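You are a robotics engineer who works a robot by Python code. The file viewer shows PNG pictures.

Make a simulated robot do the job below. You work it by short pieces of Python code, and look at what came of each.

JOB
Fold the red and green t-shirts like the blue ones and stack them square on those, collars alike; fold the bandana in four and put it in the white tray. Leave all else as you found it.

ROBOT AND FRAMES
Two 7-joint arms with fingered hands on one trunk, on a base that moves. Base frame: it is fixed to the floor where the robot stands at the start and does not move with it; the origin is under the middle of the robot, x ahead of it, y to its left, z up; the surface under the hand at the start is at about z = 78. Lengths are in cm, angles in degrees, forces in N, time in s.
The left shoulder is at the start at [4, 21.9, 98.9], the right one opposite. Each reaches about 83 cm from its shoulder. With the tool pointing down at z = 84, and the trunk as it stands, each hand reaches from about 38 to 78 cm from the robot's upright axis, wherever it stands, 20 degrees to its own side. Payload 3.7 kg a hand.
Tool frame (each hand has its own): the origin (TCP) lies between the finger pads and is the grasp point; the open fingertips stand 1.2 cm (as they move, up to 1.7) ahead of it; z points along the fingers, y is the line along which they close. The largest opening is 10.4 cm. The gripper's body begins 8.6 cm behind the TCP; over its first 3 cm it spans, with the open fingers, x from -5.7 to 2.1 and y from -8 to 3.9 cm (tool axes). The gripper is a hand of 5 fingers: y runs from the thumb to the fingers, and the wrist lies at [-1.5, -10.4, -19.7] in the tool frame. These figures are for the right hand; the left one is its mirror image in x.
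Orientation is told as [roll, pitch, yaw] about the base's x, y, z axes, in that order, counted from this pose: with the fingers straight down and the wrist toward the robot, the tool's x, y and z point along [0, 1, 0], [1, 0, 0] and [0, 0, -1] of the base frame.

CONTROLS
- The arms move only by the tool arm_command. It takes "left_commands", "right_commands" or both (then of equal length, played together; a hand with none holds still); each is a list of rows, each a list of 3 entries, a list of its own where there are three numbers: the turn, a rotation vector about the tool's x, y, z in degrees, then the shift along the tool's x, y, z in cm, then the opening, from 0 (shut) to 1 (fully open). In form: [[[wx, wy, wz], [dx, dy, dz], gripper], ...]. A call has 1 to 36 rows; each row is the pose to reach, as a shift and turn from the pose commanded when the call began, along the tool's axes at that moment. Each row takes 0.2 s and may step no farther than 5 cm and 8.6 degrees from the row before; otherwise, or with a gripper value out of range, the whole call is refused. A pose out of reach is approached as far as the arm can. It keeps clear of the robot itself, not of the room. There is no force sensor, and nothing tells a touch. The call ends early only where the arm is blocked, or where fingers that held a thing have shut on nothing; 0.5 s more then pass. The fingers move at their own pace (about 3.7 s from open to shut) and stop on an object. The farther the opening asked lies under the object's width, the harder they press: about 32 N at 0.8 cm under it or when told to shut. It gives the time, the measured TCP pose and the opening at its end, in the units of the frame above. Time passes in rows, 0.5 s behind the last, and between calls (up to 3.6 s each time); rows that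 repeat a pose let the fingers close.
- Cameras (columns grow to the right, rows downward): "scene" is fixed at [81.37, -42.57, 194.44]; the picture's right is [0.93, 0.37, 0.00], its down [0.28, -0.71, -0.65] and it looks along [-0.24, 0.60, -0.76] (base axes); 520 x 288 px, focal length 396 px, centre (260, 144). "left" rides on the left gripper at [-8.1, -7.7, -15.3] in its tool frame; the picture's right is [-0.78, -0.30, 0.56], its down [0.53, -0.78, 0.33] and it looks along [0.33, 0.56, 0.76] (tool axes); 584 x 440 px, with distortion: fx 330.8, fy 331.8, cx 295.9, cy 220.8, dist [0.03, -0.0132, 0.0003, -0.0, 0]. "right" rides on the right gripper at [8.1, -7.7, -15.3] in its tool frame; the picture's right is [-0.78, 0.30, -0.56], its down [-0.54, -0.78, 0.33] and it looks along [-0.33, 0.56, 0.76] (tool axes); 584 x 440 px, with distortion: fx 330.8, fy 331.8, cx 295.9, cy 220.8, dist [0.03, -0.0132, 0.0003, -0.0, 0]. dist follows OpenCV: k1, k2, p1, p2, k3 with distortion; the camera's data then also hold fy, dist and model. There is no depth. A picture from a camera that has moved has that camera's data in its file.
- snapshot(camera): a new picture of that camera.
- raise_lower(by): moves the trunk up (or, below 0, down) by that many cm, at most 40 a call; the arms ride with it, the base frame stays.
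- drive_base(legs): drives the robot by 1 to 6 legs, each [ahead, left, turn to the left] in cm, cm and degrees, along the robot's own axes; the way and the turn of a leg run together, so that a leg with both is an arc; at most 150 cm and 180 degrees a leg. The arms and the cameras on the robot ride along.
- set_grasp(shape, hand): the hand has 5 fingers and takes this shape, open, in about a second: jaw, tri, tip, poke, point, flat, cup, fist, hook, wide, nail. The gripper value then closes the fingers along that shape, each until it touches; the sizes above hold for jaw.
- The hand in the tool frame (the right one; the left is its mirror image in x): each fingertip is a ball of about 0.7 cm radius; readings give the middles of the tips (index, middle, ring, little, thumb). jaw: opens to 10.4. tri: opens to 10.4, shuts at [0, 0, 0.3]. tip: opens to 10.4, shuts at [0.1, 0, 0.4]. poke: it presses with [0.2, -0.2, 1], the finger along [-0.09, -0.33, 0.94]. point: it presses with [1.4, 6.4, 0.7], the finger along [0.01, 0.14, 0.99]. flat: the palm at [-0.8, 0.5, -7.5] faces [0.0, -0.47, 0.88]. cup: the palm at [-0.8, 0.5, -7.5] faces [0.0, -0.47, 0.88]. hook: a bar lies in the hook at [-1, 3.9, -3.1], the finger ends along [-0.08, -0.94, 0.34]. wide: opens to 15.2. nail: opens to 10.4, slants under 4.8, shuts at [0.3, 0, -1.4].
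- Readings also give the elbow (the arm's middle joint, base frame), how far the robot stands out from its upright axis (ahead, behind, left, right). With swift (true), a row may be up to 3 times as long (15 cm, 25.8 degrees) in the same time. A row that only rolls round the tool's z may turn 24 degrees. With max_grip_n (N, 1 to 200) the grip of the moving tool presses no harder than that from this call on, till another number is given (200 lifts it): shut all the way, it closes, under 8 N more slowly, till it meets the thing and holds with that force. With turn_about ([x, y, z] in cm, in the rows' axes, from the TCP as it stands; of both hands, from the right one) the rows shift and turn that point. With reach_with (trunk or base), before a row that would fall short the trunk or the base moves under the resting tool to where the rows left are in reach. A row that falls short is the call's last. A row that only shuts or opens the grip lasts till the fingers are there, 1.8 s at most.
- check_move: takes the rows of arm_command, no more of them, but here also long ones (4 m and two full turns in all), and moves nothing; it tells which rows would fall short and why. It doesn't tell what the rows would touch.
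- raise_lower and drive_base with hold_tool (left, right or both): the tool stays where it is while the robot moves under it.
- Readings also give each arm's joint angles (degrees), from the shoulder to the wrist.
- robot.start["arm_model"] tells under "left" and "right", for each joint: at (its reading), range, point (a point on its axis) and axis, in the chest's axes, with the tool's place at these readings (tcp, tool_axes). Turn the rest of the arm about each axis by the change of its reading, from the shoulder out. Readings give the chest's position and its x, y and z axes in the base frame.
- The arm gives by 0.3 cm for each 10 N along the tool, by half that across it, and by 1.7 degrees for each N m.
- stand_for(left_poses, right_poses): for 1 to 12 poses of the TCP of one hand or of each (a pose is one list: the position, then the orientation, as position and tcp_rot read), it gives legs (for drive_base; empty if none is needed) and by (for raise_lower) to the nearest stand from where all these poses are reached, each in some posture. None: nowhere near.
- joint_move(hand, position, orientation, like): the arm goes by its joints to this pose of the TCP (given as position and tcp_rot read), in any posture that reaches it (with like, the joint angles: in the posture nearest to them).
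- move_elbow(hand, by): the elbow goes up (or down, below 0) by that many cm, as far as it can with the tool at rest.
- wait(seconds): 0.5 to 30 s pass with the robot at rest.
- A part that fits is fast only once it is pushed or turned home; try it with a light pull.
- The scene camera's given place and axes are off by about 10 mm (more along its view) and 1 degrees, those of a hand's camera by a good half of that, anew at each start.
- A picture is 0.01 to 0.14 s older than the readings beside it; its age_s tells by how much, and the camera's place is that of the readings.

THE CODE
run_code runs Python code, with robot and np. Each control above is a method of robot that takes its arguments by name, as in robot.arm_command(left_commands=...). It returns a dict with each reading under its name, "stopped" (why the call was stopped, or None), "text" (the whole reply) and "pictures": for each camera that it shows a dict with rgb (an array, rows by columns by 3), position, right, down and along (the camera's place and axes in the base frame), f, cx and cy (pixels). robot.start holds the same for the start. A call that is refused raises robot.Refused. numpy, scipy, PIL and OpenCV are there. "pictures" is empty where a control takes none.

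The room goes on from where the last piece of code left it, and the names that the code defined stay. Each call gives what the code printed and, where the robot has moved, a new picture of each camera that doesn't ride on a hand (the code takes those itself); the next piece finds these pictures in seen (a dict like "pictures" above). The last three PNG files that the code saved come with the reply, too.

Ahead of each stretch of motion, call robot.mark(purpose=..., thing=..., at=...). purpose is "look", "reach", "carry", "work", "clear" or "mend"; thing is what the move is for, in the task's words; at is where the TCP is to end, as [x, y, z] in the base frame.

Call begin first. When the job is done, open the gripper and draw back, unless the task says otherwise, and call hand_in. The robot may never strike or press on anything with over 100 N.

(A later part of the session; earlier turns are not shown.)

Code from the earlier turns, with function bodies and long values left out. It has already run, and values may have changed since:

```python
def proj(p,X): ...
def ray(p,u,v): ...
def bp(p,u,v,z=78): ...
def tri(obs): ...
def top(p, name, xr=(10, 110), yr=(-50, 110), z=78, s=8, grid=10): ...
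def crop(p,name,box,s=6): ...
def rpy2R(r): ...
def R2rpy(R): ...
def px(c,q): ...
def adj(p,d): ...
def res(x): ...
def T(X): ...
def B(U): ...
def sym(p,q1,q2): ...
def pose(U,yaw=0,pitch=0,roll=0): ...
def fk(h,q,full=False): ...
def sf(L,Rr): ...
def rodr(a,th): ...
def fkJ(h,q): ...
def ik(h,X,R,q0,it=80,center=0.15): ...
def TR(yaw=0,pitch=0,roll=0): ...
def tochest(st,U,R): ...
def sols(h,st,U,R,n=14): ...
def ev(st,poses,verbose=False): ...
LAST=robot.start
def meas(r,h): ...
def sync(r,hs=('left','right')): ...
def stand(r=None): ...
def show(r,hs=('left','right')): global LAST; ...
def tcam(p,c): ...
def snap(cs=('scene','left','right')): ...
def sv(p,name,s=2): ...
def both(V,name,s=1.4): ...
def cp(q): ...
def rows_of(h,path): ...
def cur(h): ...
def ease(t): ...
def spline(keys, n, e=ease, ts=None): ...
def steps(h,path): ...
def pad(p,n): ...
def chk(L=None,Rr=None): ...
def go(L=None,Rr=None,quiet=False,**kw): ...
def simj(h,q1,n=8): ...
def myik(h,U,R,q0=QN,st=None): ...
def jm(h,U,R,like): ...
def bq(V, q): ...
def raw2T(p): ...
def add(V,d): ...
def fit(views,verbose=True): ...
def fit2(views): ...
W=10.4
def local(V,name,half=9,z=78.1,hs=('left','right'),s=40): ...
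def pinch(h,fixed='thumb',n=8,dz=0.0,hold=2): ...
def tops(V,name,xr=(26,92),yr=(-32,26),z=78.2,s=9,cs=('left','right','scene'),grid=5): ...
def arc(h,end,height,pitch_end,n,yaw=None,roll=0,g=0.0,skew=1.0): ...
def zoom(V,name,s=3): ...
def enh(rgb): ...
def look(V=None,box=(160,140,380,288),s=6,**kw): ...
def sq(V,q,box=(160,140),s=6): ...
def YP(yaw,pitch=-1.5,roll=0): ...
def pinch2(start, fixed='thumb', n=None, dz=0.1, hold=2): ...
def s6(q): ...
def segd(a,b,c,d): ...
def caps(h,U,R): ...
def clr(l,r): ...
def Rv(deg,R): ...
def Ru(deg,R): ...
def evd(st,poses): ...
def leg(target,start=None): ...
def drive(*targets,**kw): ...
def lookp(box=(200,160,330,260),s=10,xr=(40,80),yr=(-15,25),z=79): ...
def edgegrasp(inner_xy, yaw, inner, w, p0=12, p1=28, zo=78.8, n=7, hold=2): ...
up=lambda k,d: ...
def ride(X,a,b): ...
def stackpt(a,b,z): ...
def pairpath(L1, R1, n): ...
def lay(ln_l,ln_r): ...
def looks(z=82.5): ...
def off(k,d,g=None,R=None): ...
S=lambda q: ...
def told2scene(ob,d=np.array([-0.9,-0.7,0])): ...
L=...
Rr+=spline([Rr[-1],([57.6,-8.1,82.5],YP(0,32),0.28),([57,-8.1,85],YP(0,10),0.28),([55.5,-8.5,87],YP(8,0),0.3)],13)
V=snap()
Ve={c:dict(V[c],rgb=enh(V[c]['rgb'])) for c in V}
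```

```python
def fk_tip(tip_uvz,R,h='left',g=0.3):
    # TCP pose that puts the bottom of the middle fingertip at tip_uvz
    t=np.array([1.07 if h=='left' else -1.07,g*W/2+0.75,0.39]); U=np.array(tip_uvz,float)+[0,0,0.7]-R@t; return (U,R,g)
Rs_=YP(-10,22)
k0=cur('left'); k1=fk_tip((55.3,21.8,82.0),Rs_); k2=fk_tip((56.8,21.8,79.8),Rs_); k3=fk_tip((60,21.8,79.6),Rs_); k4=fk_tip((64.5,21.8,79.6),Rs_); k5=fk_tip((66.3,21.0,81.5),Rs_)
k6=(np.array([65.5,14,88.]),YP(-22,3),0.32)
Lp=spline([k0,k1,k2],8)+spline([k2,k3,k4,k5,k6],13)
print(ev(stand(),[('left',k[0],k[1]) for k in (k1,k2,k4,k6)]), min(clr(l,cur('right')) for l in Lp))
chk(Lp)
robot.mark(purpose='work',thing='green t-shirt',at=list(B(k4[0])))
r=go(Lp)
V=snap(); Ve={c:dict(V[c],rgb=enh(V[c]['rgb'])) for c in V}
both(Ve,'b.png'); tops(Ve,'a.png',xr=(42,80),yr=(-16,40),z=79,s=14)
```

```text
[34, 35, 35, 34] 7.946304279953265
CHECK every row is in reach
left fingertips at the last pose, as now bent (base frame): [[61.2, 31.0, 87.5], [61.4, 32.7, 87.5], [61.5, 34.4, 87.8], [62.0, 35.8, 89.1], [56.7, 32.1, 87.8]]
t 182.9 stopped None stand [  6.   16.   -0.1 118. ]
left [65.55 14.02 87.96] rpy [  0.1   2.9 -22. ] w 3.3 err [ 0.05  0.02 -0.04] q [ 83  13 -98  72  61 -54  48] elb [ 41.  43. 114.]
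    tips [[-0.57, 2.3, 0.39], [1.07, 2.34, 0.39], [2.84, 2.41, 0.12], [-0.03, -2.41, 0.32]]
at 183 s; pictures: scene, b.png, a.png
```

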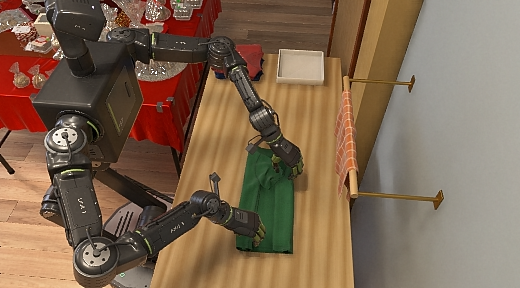

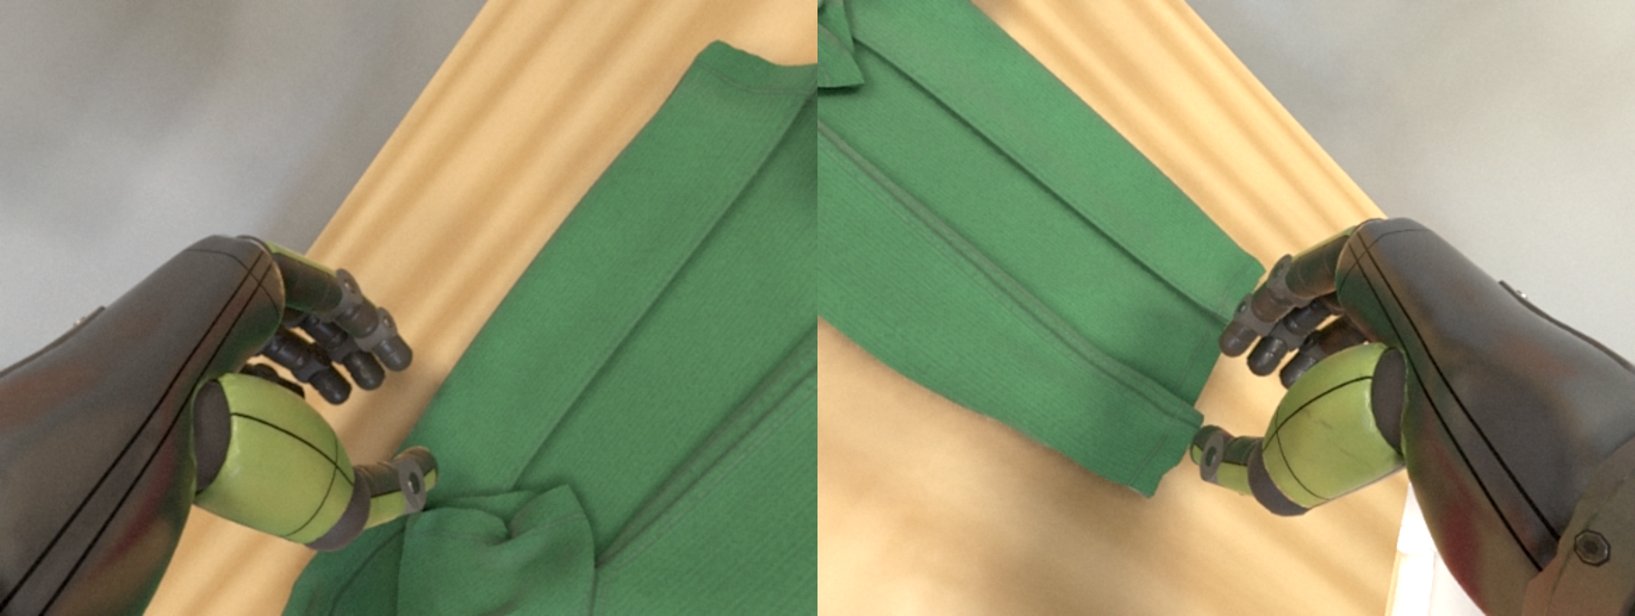

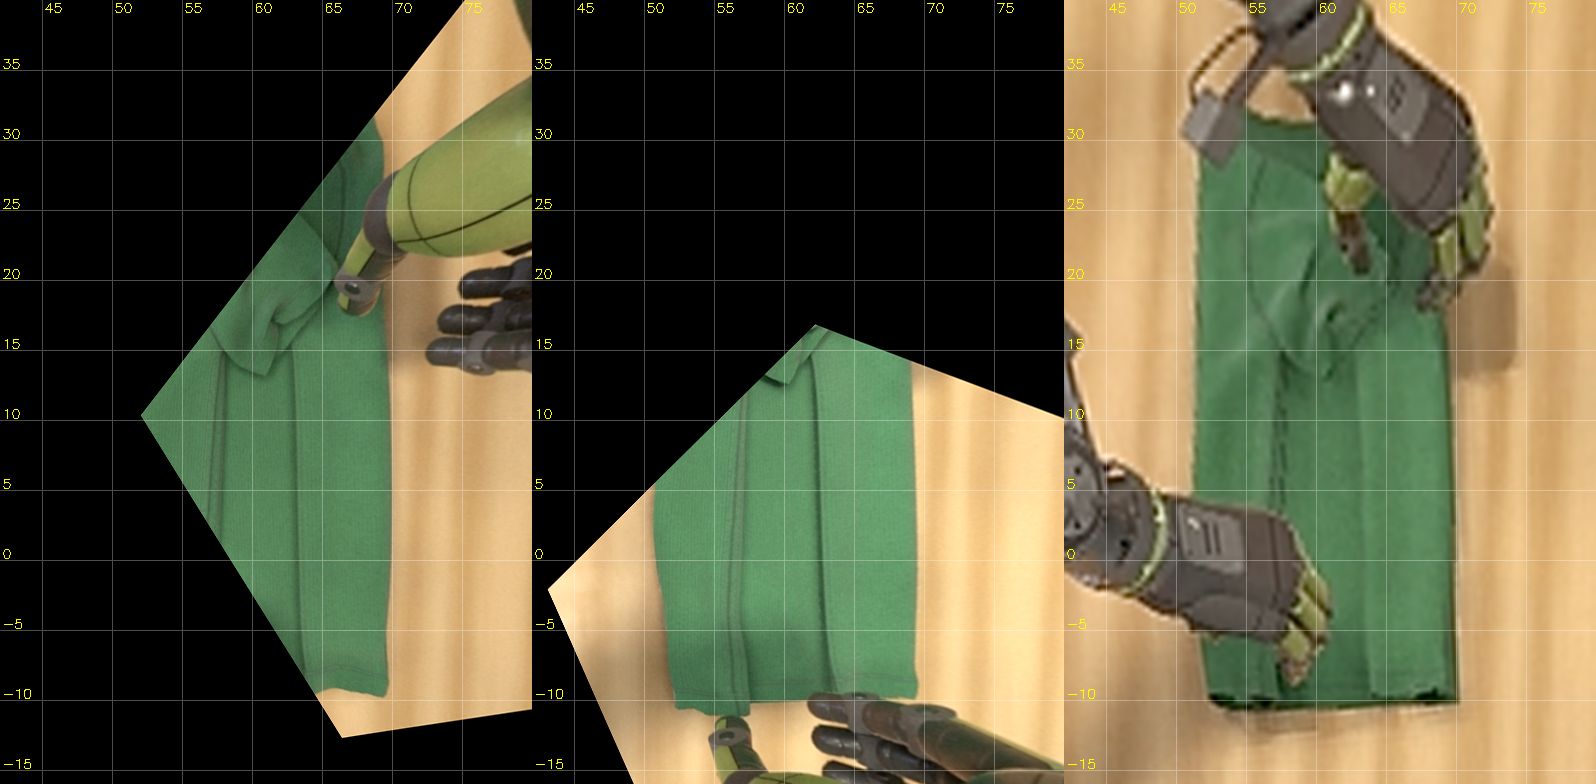

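```python
RL=YP(-72,-3.5); RR=YP(58,-2)
Lg=(np.array([67.0,-7.0,79.0]),RL,0.32); Rg=(np.array([54.4,-7.5,79.1]),RR,0.32)
Le=(np.array([66.8,27.5,82.]),Rv(-42,RL)); Re=(np.array([54.8,27.2,82.]),Rv(-32,RR))
Lm=(np.array([66.8,10,91.]),Rv(-21,RL)); Rm=(np.array([54.8,10,91.]),Rv(-16,RR))
eL=edgegrasp((66.2,15.2),-72,'thumb',3.4); eR=edgegrasp((54.2,15.3),68,'fingers',3.4)
poses=[('left',*Lg[:2]),('right',*Rg[:2]),('left',*Lm),('right',*Rm),('left',*Le),('right',*Re),('left',*eL[0][:2]),('right',*eR[0][:2]),('left',*eL[-1][:2]),('right',*eR[-1][:2])]
for st in [(6,16,0,118),(13,22,-22,118),(13,22,-22,115),(14,22,-18,118),(15,24,-14,118),(15,24,-22,118),(12,18,-15,118)]:
    print(st,ev(st,poses))
print(evd((13,22,-22,118),poses))
print(clr(Lg,Rg),clr(pinch2(Lg,'thumb')[-1],pinch2(Rg,'fingers')[-1]),clr(Lm,Rm),clr(Le,Re),clr(eL[0],eR[0]),clr(eL[-1],eR[-1]))
print(pinch2(Lg,'thumb')[-1][0],pinch2(Rg,'fingers')[-1][0])
print({k:LAST[k] for k in LAST if 'stands' in k or 'out' in k})
```

```text
(6, 16, 0, 118) [-15, 53, 28, 42, -2, 11, -1, 51, -4, 49]
(13, 22, -22, 118) [23, 50, 48, 40, 41, 2, 49, 42, 37, 39]
(13, 22, -22, 115) [25, 48, 46, 40, 43, 2, 47, 44, 35, 41]
(14, 22, -18, 118) [18, 52, 49, 38, 42, 7, 47, 47, 37, 45]
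(15, 24, -14, 118) [6, 52, 50, 31, 44, 15, 39, 42, 32, 47]
(15, 24, -22, 118) [21, 49, 45, 38, 61, 7, 49, 47, 37, 43]
(12, 18, -15, 118) [19, 54, 54, 42, 36, 1, 47, 45, 37, 42]
[(23, (49, 29, 101)), (50, (20, -22, 99)), (48, (48, 51, 99)), (40, (33, -18, 109)), (41, (35, 50, 89)), (2, (37, 2, 104)), (49, (52, 44, 102)), (42, (24, -16, 95)), (37, (53, 40, 104)), (39, (20, -13, 91))]
3.989951559108282 2.926383008350622 3.7117749449185125 3.920894078758688 4.077835745785521 5.319743774564764
[66.17059839 -4.44736431 79.1       ] [55.21289615 -6.19909422 79.2       ]
{"left joints allow a turn about the tool's z of": [70.0, -80.0], 'stands out': [66.0, 33.0, 34.0, 56.0]}
at 183 s; pictures: none, as the robot has not moved
```

```python
robot.mark(purpose='reach',thing='green t-shirt',at=list(B(Lg[0])))
r=drive((14,23,-19))
Lh=up(Lg,4); Rh=up(Rg,4)
Lp=spline([cur('left'),Lh],12); Rq=spline([cur('right'),Rh],12)
print(min(clr(a,b) for a,b in zip(Lp,Rq)))
chk(Lp,Rq)
r=go(Lp,Rq)
V=snap(); Ve={c:dict(V[c],rgb=enh(V[c]['rgb'])) for c in V}
both(Ve,'b.png'); local(Ve,'a.png',z=78.5)
```

```text
[[  7.4   8.1 -18.9]]
t 184.8 stopped None stand [ 14.6  22.7 -18.9 118. ]
left [70.36  1.63 87.94] rpy [  0.    3.  -40.9] w 3.3 err [  4.86 -12.37  -0.06] q [ 83  13 -98  72  61 -54  48] elb [ 56.  37. 114.]
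    tips [[-0.57, 2.3, 0.39], [1.07, 2.34, 0.39], [2.84, 2.41, 0.12], [-0.03, -2.41, 0.32]]
right [ 53.54 -16.43  86.92] rpy [  0.2   0.3 -11.1] w 3.17 err [-1.96 -7.93 -0.08] q [ 77  61 -95 112  46 -53  58] elb [ 18. -30. 114.]
    tips [[0.65, 2.19, 0.36], [-1.05, 2.23, 0.37], [-2.7, 2.27, 0.02], [0.02, -2.41, 0.27]]
3.989951559108282
CHECK every row is in reach
left fingertips at the last pose, as now bent (base frame): [[67.0, 9.8, 82.8], [68.4, 10.7, 82.8], [69.9, 11.6, 83.1], [71.2, 12.4, 84.4], [64.9, 14.0, 82.6]]
right fingertips at the last pose, as now bent (base frame): [[54.3, 10.4, 82.8], [56.0, 10.0, 82.8], [57.5, 9.6, 83.2], [59.1, 9.3, 84.4], [53.6, 5.8, 82.7]]
t 187.7 stopped None stand [ 14.6  22.6 -18.9 117.9]
left [66.95 -7.01 83.03] rpy [  0.2  -3.5 -71.8] w 3.3 err [-0.05 -0.01  0.03] q [ 74   1 -93  52  78 -37   0] elb [ 54.  31. 109.]
    tips [[-0.57, 2.3, 0.39], [1.07, 2.34, 0.39], [2.84, 2.41, 0.12], [-0.03, -2.41, 0.32]]
right [54.4  -7.5  83.11] rpy [ 0.1 -2.2 57.8] w 3.36 err [-0.    0.    0.01] q [ 74  50 -95  92 109 -42 -50] elb [ 23. -28. 112.]
    tips [[0.58, 2.29, 0.37], [-1.09, 2.4, 0.41], [-2.69, 2.39, -0.1], [0.02, -2.41, 0.27]]
at 188 s; pictures: scene, b.png, a.png
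```

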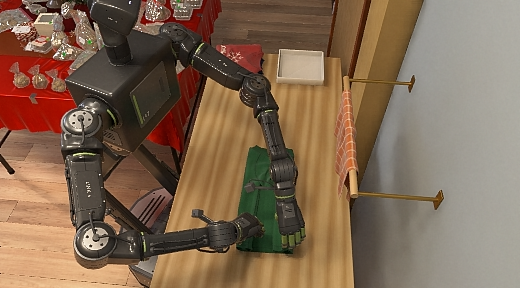

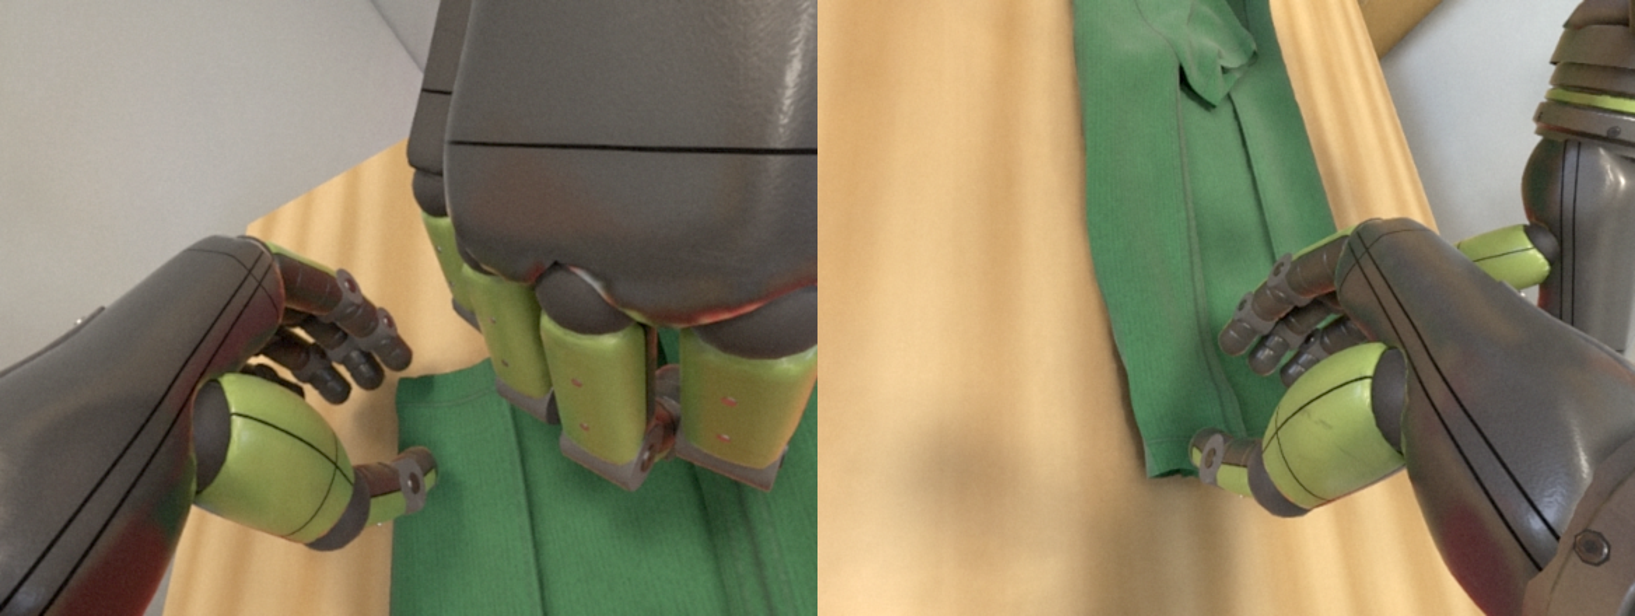

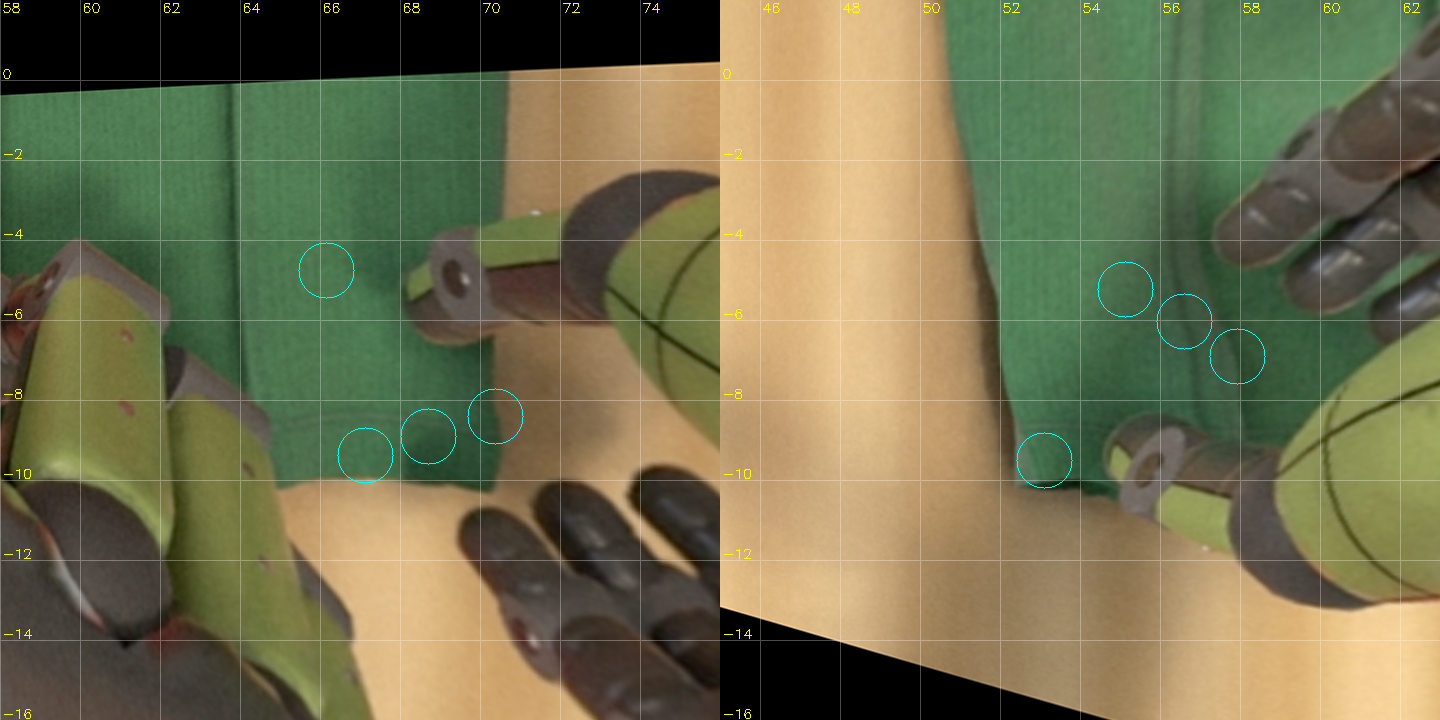

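```python
Lg=(np.array([67.6,-6.8,78.9]),RL,0.32); Rg=(np.array([54.5,-7.2,79.05]),RR,0.32)
robot.mark(purpose='reach',thing='green t-shirt',at=list(B(Lg[0])))
Lp=spline([cur('left'),Lg],5)+pinch2(Lg,'thumb'); Rq=spline([cur('right'),Rg],5)+pinch2(Rg,'fingers')
r=go(Lp,Rq)
l0,r0=cur('left'),cur('right')
LA=arc('left',(67.3,27.5,82),10.5,Rv(-42,RL),20); RA=arc('right',(54.6,27.2,82),10.5,Rv(-32,RR),20)
print(np.round([a[0] for a in LA],1))
chk(LA,RA)
```

```text
t 191.0 stopped None stand [ 14.5  22.7 -18.9 118. ]
left [66.68 -4.37 79.3 ] rpy [  0.1  -3.8 -71.8] w 0.45 err [-0.09 -0.12  0.3 ] q [ 70   5 -95  55  77 -33   0] elb [ 54.  33. 107.]
    tips [[-0.78, 1.08, 0.32], [1.13, 1.13, 0.44], [2.75, 0.48, 0.1], [0.11, 0.34, -0.29]]
right [55.25 -5.85 79.34] rpy [ 0.  -2.3 57.8] w 0.58 err [-0.06  0.05  0.19] q [ 70  45 -97  87 108 -38 -52] elb [ 25. -26. 110.]
    tips [[0.43, 1.4, 0.37], [-1.24, 0.91, 0.34], [-2.66, 0.61, 0.0], [0.25, -0.08, -0.02]]
[[66.8 -4.1 79.7]
 [66.8 -3.7 80.8]
 [66.8 -3.1 82.1]
 [66.8 -2.2 83.6]
 [66.8 -0.9 85.2]
 [66.9  0.9 86.8]
 [66.9  3.1 88.3]
 [66.9  5.7 89.6]
 [67.   8.6 90.5]
 [67.  11.6 91. ]
 [67.1 14.7 91.1]
 [67.1 17.5 90.7]
 [67.2 20.1 89.9]
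 [67.2 22.4 88.8]
 [67.2 24.1 87.6]
 [67.3 25.5 86.2]
 [67.3 26.4 84.9]
 [67.3 27.  83.7]
 [67.3 27.3 82.7]
 [67.3 27.5 82. ]]
CHECK every row is in reach
left fingertips at the last pose, as now bent (base frame): [[56.8, 44.0, 82.6], [58.4, 44.9, 82.2], [59.5, 46.2, 81.7], [60.5, 47.7, 82.4], [57.0, 45.2, 82.5]]
right fingertips at the last pose, as now bent (base frame): [[44.9, 42.5, 80.9], [46.2, 41.8, 81.7], [47.5, 41.4, 82.5], [48.9, 41.9, 83.9], [44.5, 41.4, 82.0]]
at 191 s; pictures: scene
```

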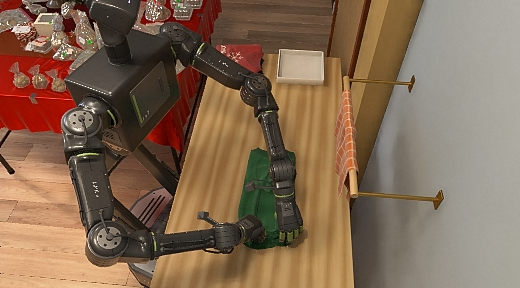

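```python
robot.mark(purpose='work',thing='green t-shirt',at=list(B(LA[-1][0])))
r=go(LA[:10],RA[:10])
V=lookp(box=(200,130,330,260),s=8,xr=(42,80),yr=(-16,40),z=79)
```

```text
t 194.2 stopped None stand [ 14.7  22.9 -18.9 118. ]
left [66.92 11.74 90.98] rpy [ -6.7 -23.4 -70.3] w 0.0 err [-0.12  0.11 -0.02] q [ 70  47 -88  98  90 -20 -10] elb [ 53.  56. 110.]
    tips [[-0.56, 1.11, 0.48], [1.4, 0.84, 0.49], [2.82, 0.08, 0.03], [0.2, 0.56, -0.26]]
right [54.95 10.8  91.05] rpy [-8.7 11.3 57.2] w 0.1 err [-0.    0.15 -0.02] q [  94   22 -104  107   76  -52   10] elb [ 36. -19. 119.]
    tips [[0.61, 1.37, 0.55], [-1.12, 0.42, 0.29], [-2.76, 0.23, -0.09], [0.41, 0.03, 0.0]]
at 194 s; pictures: scene, b.png, a.png, c.png
```

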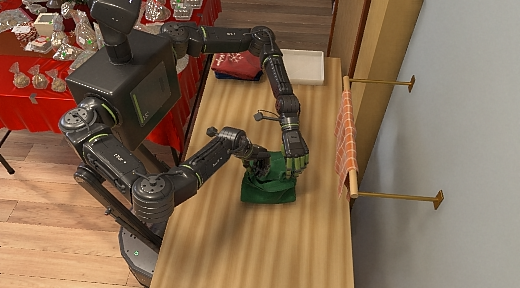

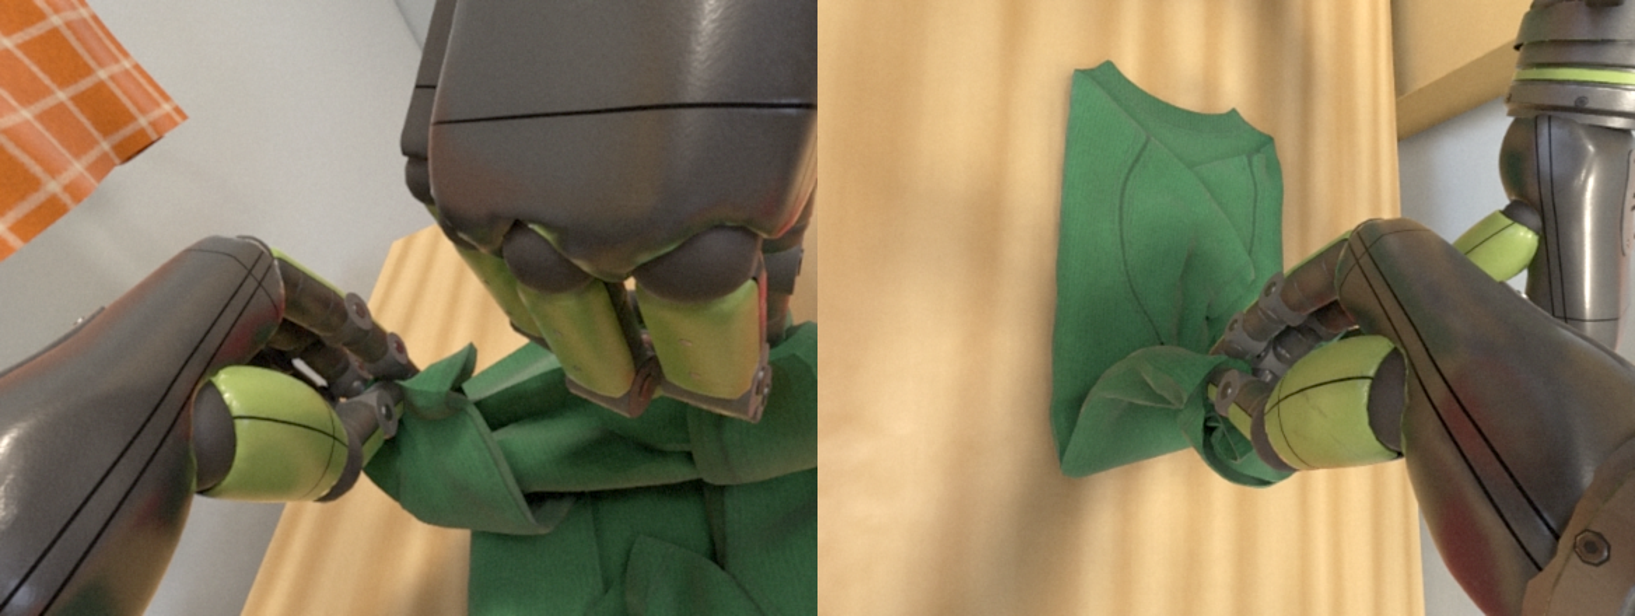

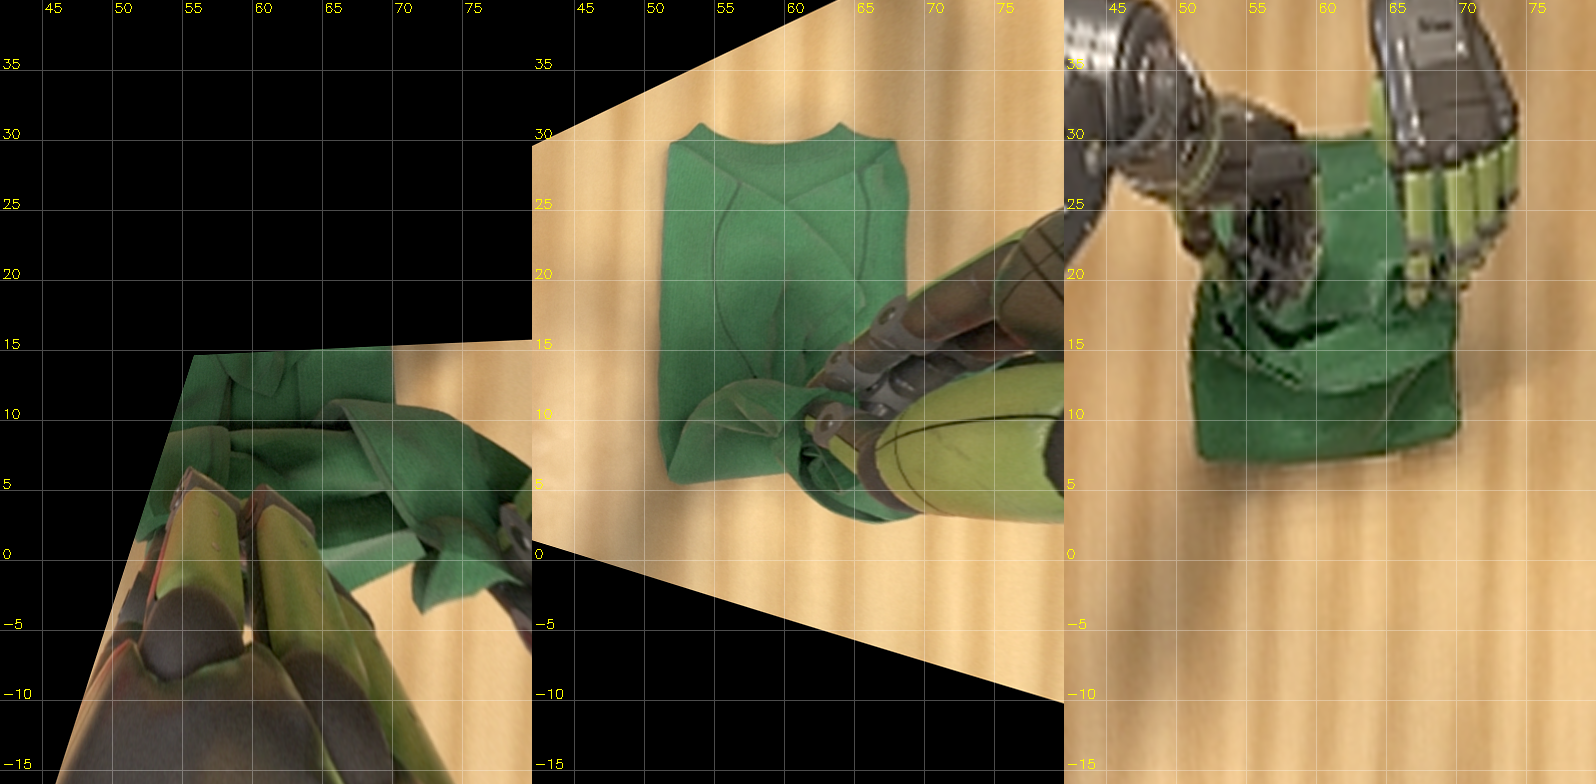

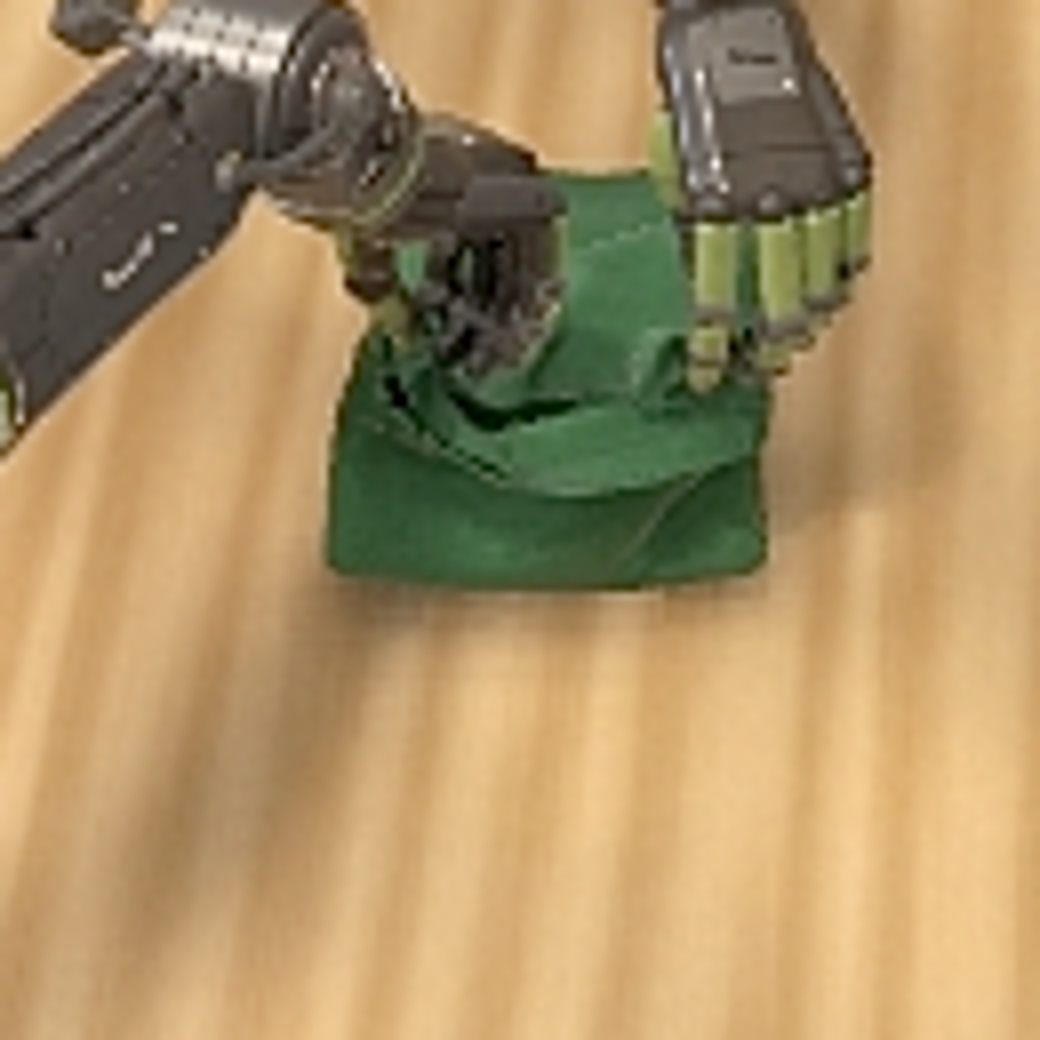

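```python
r=go(LA[10:17],RA[10:17])
V=lookp(box=(220,130,320,220),s=10,xr=(42,80),yr=(0,40),z=79)
```

```text
t 197.6 stopped None stand [ 14.6  23.1 -18.9 117.9]
left [67.18 26.4  84.89] rpy [-14.1 -39.4 -66.7] w 0.0 err [-0.1   0.01  0.  ] q [ 21  54 -38  87 142 -39 -84] elb [ 41.  63. 100.]
    tips [[-0.56, 1.11, 0.48], [1.47, 1.03, 0.47], [2.82, 0.08, 0.03], [0.18, 0.53, -0.2]]
right [54.6  26.04 84.84] rpy [-16.1  22.4  55. ] w 0.1 err [-0.03 -0.   -0.05] q [  80  -11 -101   85   62  -71   20] elb [ 42.  -1. 112.]
    tips [[0.61, 1.37, 0.55], [-1.12, 0.42, 0.29], [-2.76, 0.23, -0.09], [0.41, 0.03, 0.0]]
at 198 s; pictures: scene, b.png, a.png, c.png
```

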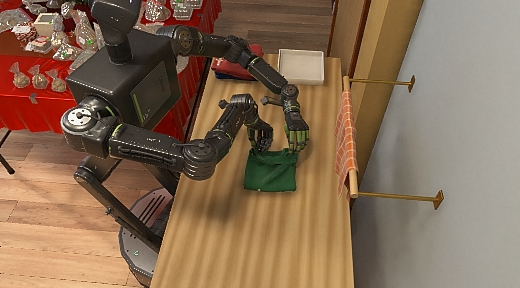

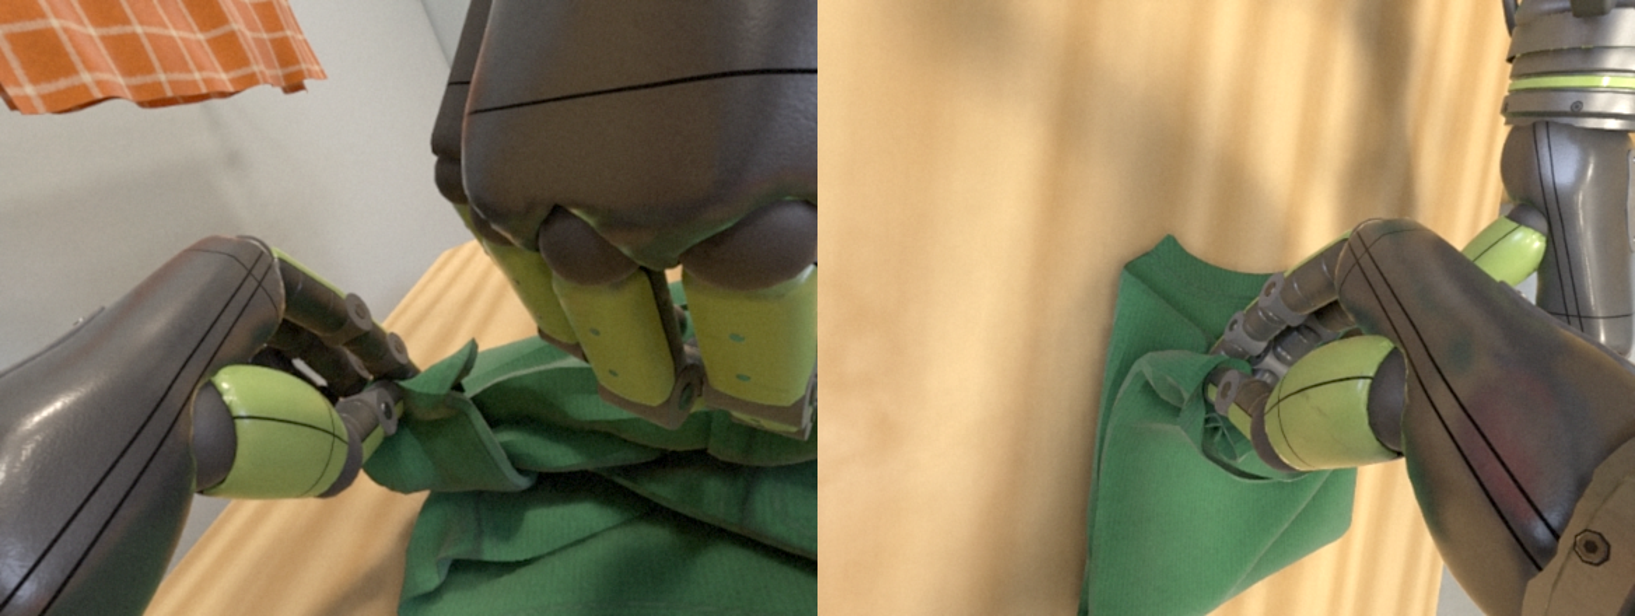

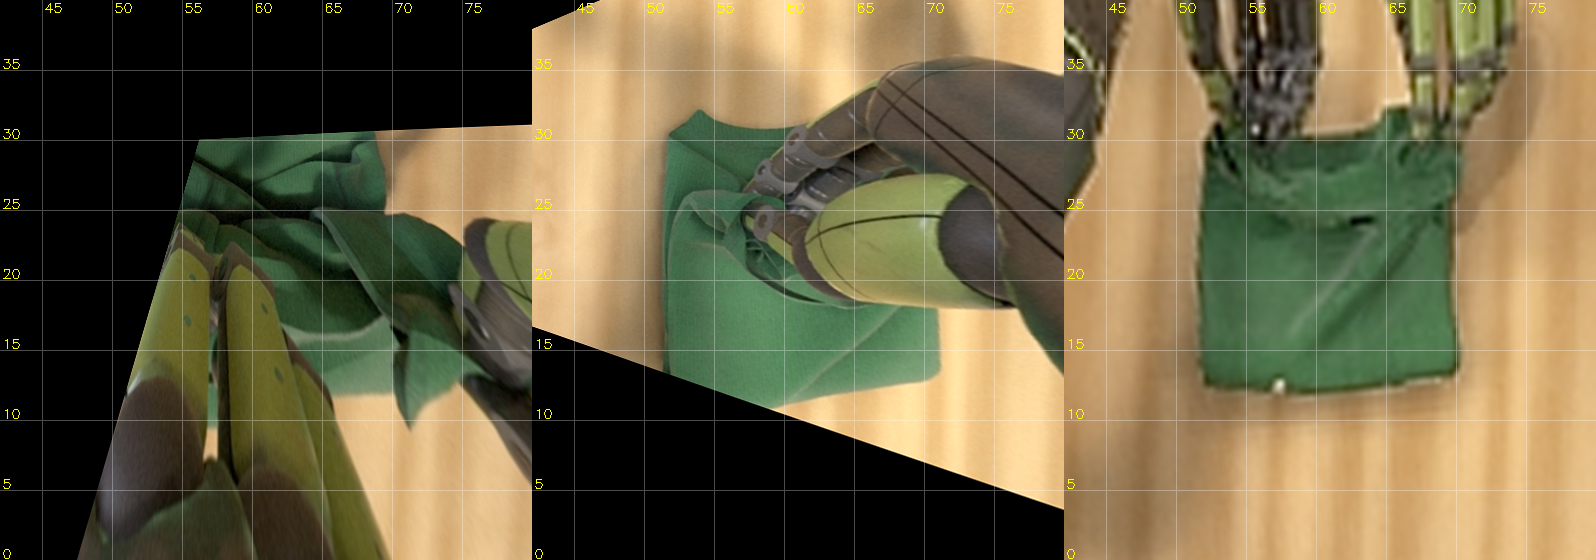

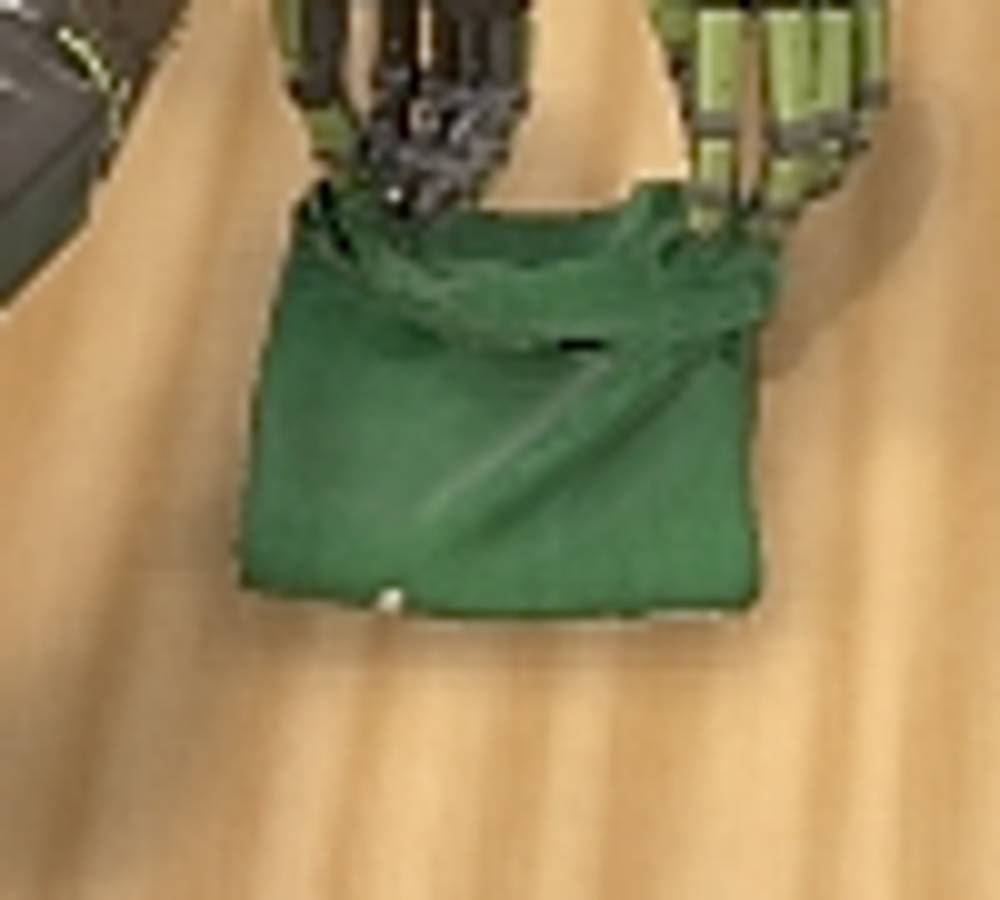

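```python
l0,r0=cur('left'),cur('right')
l1=(np.array([67.6,26.5,82.0]),Rv(-42,RL),0.0); r1=(np.array([54.5,26.6,82.0]),Rv(-32,RR),0.0)
l2=off(l1,(0,0.3,0),g=0.27); r2=off(r1,(0,0.3,0),g=0.27)
l3=(l2[0]+[0,1.5,4.5],Rv(-32,RL),0.3); r3=(r2[0]+[0,1.0,4.5],Rv(-22,RR),0.3)
Lp=spline([l0,l1],4)+spline([l1,l2],5,e=lambda t:t)+spline([l2,l3],5); Rq=spline([r0,r1],4)+spline([r1,r2],5,e=lambda t:t)+spline([r2,r3],5)
print(min(clr(a,b) for a,b in zip(Lp,Rq))); chk(Lp,Rq)
r=go(Lp,Rq)
V=lookp(box=(220,130,320,220),s=10,xr=(42,80),yr=(0,40),z=80)
```

```text
4.612852855217752
CHECK every row is in reach
left fingertips at the last pose, as now bent (base frame): [[57.0, 44.8, 86.8], [58.7, 45.9, 86.4], [59.3, 47.5, 86.1], [60.3, 48.7, 86.9], [57.3, 46.0, 86.9]]
right fingertips at the last pose, as now bent (base frame): [[44.4, 43.3, 85.5], [45.7, 42.1, 86.3], [47.1, 41.6, 86.9], [48.5, 41.8, 88.3], [44.1, 42.2, 86.4]]
t 202.1 stopped None stand [ 14.6  23.1 -18.9 118.1]
left [67.51 28.31 86.51] rpy [-11.4 -33.7 -68.2] w 3.04 err [-0.09  0.01  0.01] q [ 22  58 -36  91 132 -39 -71] elb [ 41.  65. 102.]
    tips [[-0.59, 2.2, 0.43], [1.1, 2.17, 0.38], [2.76, 2.31, -0.01], [0.01, -2.27, 0.25]]
right [54.49 27.93 86.5 ] rpy [-12.   16.9  56.5] w 2.88 err [-0.01  0.03  0.  ] q [ 68  -8 -87  87  52 -78  14] elb [ 40.  -2. 107.]
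    tips [[0.58, 2.33, 0.41], [-1.19, 2.21, 0.4], [-2.84, 2.33, 0.18], [-0.04, -2.29, 0.29]]
at 202 s; pictures: scene, b.png, a.png, c.png
```

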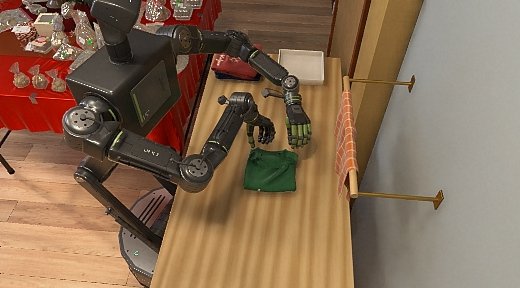

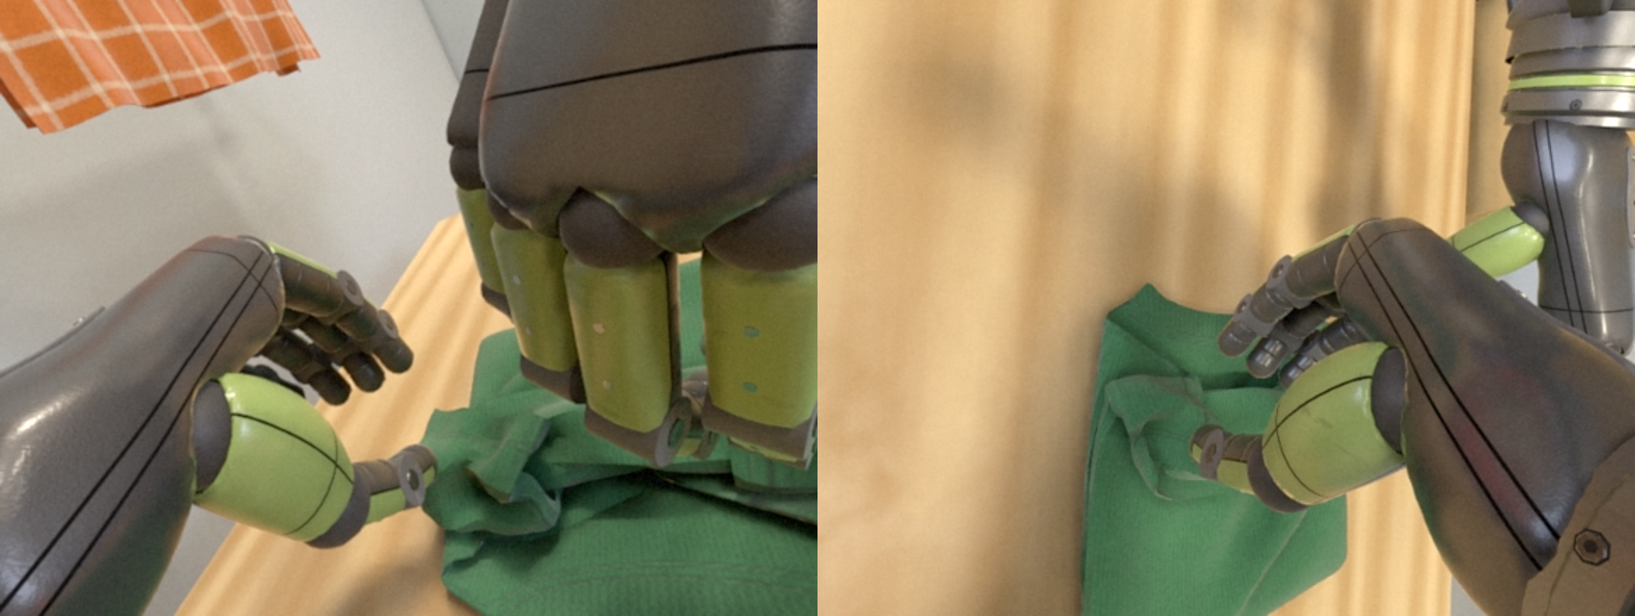

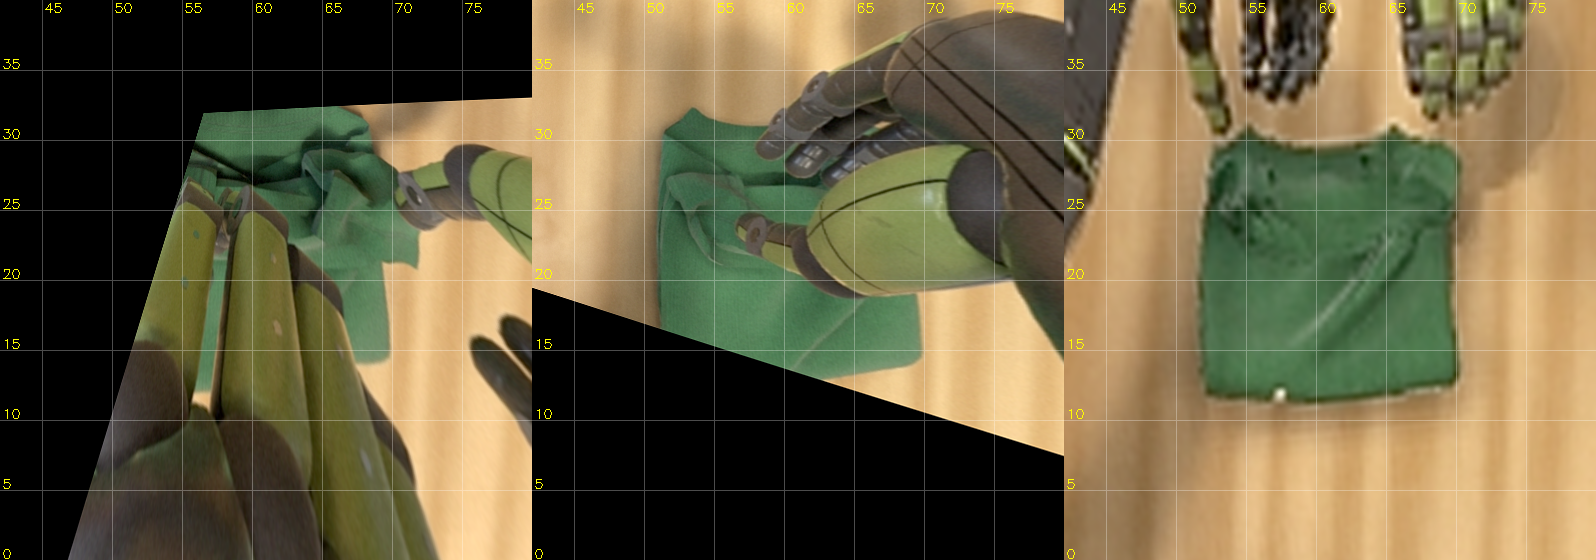

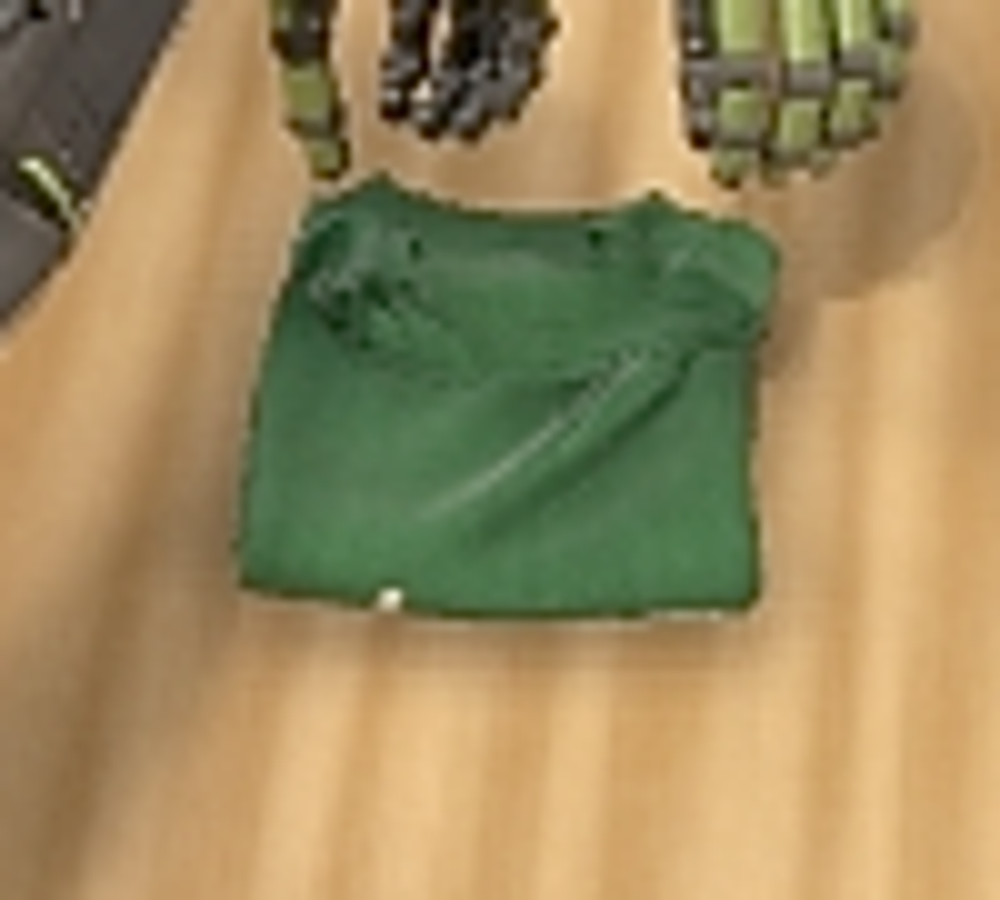

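```python
RLs=YP(-72,14); RRs=Rv(-10,YP(58,10))
def st_(h,R,u,pts): return [fk_tip((u,v,z),R,h) for v,z in pts]
kl=st_('left',RLs,67.0,[(18.8,82.6),(20.3,80.3),(24,80.0),(30.0,79.8),(31.5,81.5)])
kr=st_('right',RRs,55.2,[(18.3,82.6),(19.8,80.1),(24,79.9),(29.8,79.7),(31.0,81.5)])
print([np.round(k[0],1) for k in kl],[np.round(k[0],1) for k in kr])
eL=edgegrasp((66.3,17.0),-72,'thumb',3.4); eR=edgegrasp((54.4,15.6),68,'fingers',3.4)
hl=up(eL[0],5); hr=up(eR[0],5)
Lp=spline([cur('left'),kl[0],kl[1]],8)+spline(kl[1:],11)+spline([kl[-1],off(kl[-1],(0,-3,3)),hl],10)
Rq=spline([cur('right'),kr[0],kr[1]],8)+spline(kr[1:],11)+spline([kr[-1],off(kr[-1],(0,-3,3)),hr],10)
print(min(clr(a,b) for a,b in zip(Lp,Rq))); chk(Lp,Rq)
```

```text
[array([65.3, 20.5, 84.2]), array([65.3, 22. , 81.9]), array([65.3, 25.7, 81.6]), array([65.3, 31.7, 81.4]), array([65.3, 33.2, 83.1])] [array([53.1, 17.2, 84.3]), array([53.1, 18.7, 81.8]), array([53.1, 22.9, 81.6]), array([53.1, 28.7, 81.4]), array([53.1, 29.9, 83.2])]
-0.11199810403130961
CHECK every row is in reach
left fingertips at the last pose, as now bent (base frame): [[60.8, 30.8, 83.9], [62.3, 31.8, 83.9], [63.8, 32.6, 84.3], [65.2, 33.0, 85.4], [58.9, 34.8, 84.9]]
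right fingertips at the last pose, as now bent (base frame): [[47.2, 30.2, 84.7], [48.9, 29.9, 84.7], [50.6, 29.8, 85.0], [52.1, 29.5, 86.3], [47.4, 25.6, 83.8]]
at 202 s; pictures: scene
```

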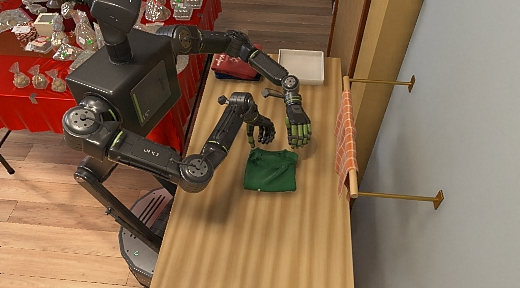

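```python
print(np.round([clr(a,b) for a,b in zip(Lp,Rq)],1))
for yl in (-62,-72,-80):
  for yr in (58,68):
    for lean in (0,-10):
      for pr in (10,14):
        a=fk_tip((67,24,80),YP(yl,14),'left'); b=fk_tip((55.2,24,80),Rv(lean,YP(yr,pr)),'right'); e=fk_tip((55.2,30,80),Rv(lean,YP(yr,pr)),'right')
        print(yl,yr,lean,pr,round(clr(a,b),1),ev(stand(),[('right',*e[:2])]))
```

```text
[ 4.9  4.6  4.4  4.2  3.1  1.1  0.1  0.2  0.2  0.1  0.1  0.1  0.1  0.  -0.  -0.   0.   0.1  0.1  0.1  0.  -0.1  1.1  2.2  3.   3.7  4.1  4.5  4.7]
-62 58 0 10 0.5 [19]
-62 58 0 14 -0.7 [17]
-62 58 -10 10 -2.1 [13]
-62 58 -10 14 -3.3 [10]
-62 68 0 10 0.6 [19]
-62 68 0 14 -0.6 [17]
-62 68 -10 10 -2.3 [13]
-62 68 -10 14 -3.5 [10]
-72 58 0 10 2.4 [19]
-72 58 0 14 1.2 [17]
-72 58 -10 10 -0.3 [13]
-72 58 -10 14 -1.5 [10]
-72 68 0 10 2.5 [19]
-72 68 0 14 1.3 [17]
-72 68 -10 10 -0.4 [13]
-72 68 -10 14 -1.6 [10]
-80 58 0 10 3.7 [19]
-80 58 0 14 2.8 [17]
-80 58 -10 10 1.3 [13]
-80 58 -10 14 0.1 [10]
-80 68 0 10 3.7 [19]
-80 68 0 14 2.9 [17]
-80 68 -10 10 1.2 [13]
-80 68 -10 14 0.0 [10]
at 202 s; pictures: none, as the robot has not moved
```

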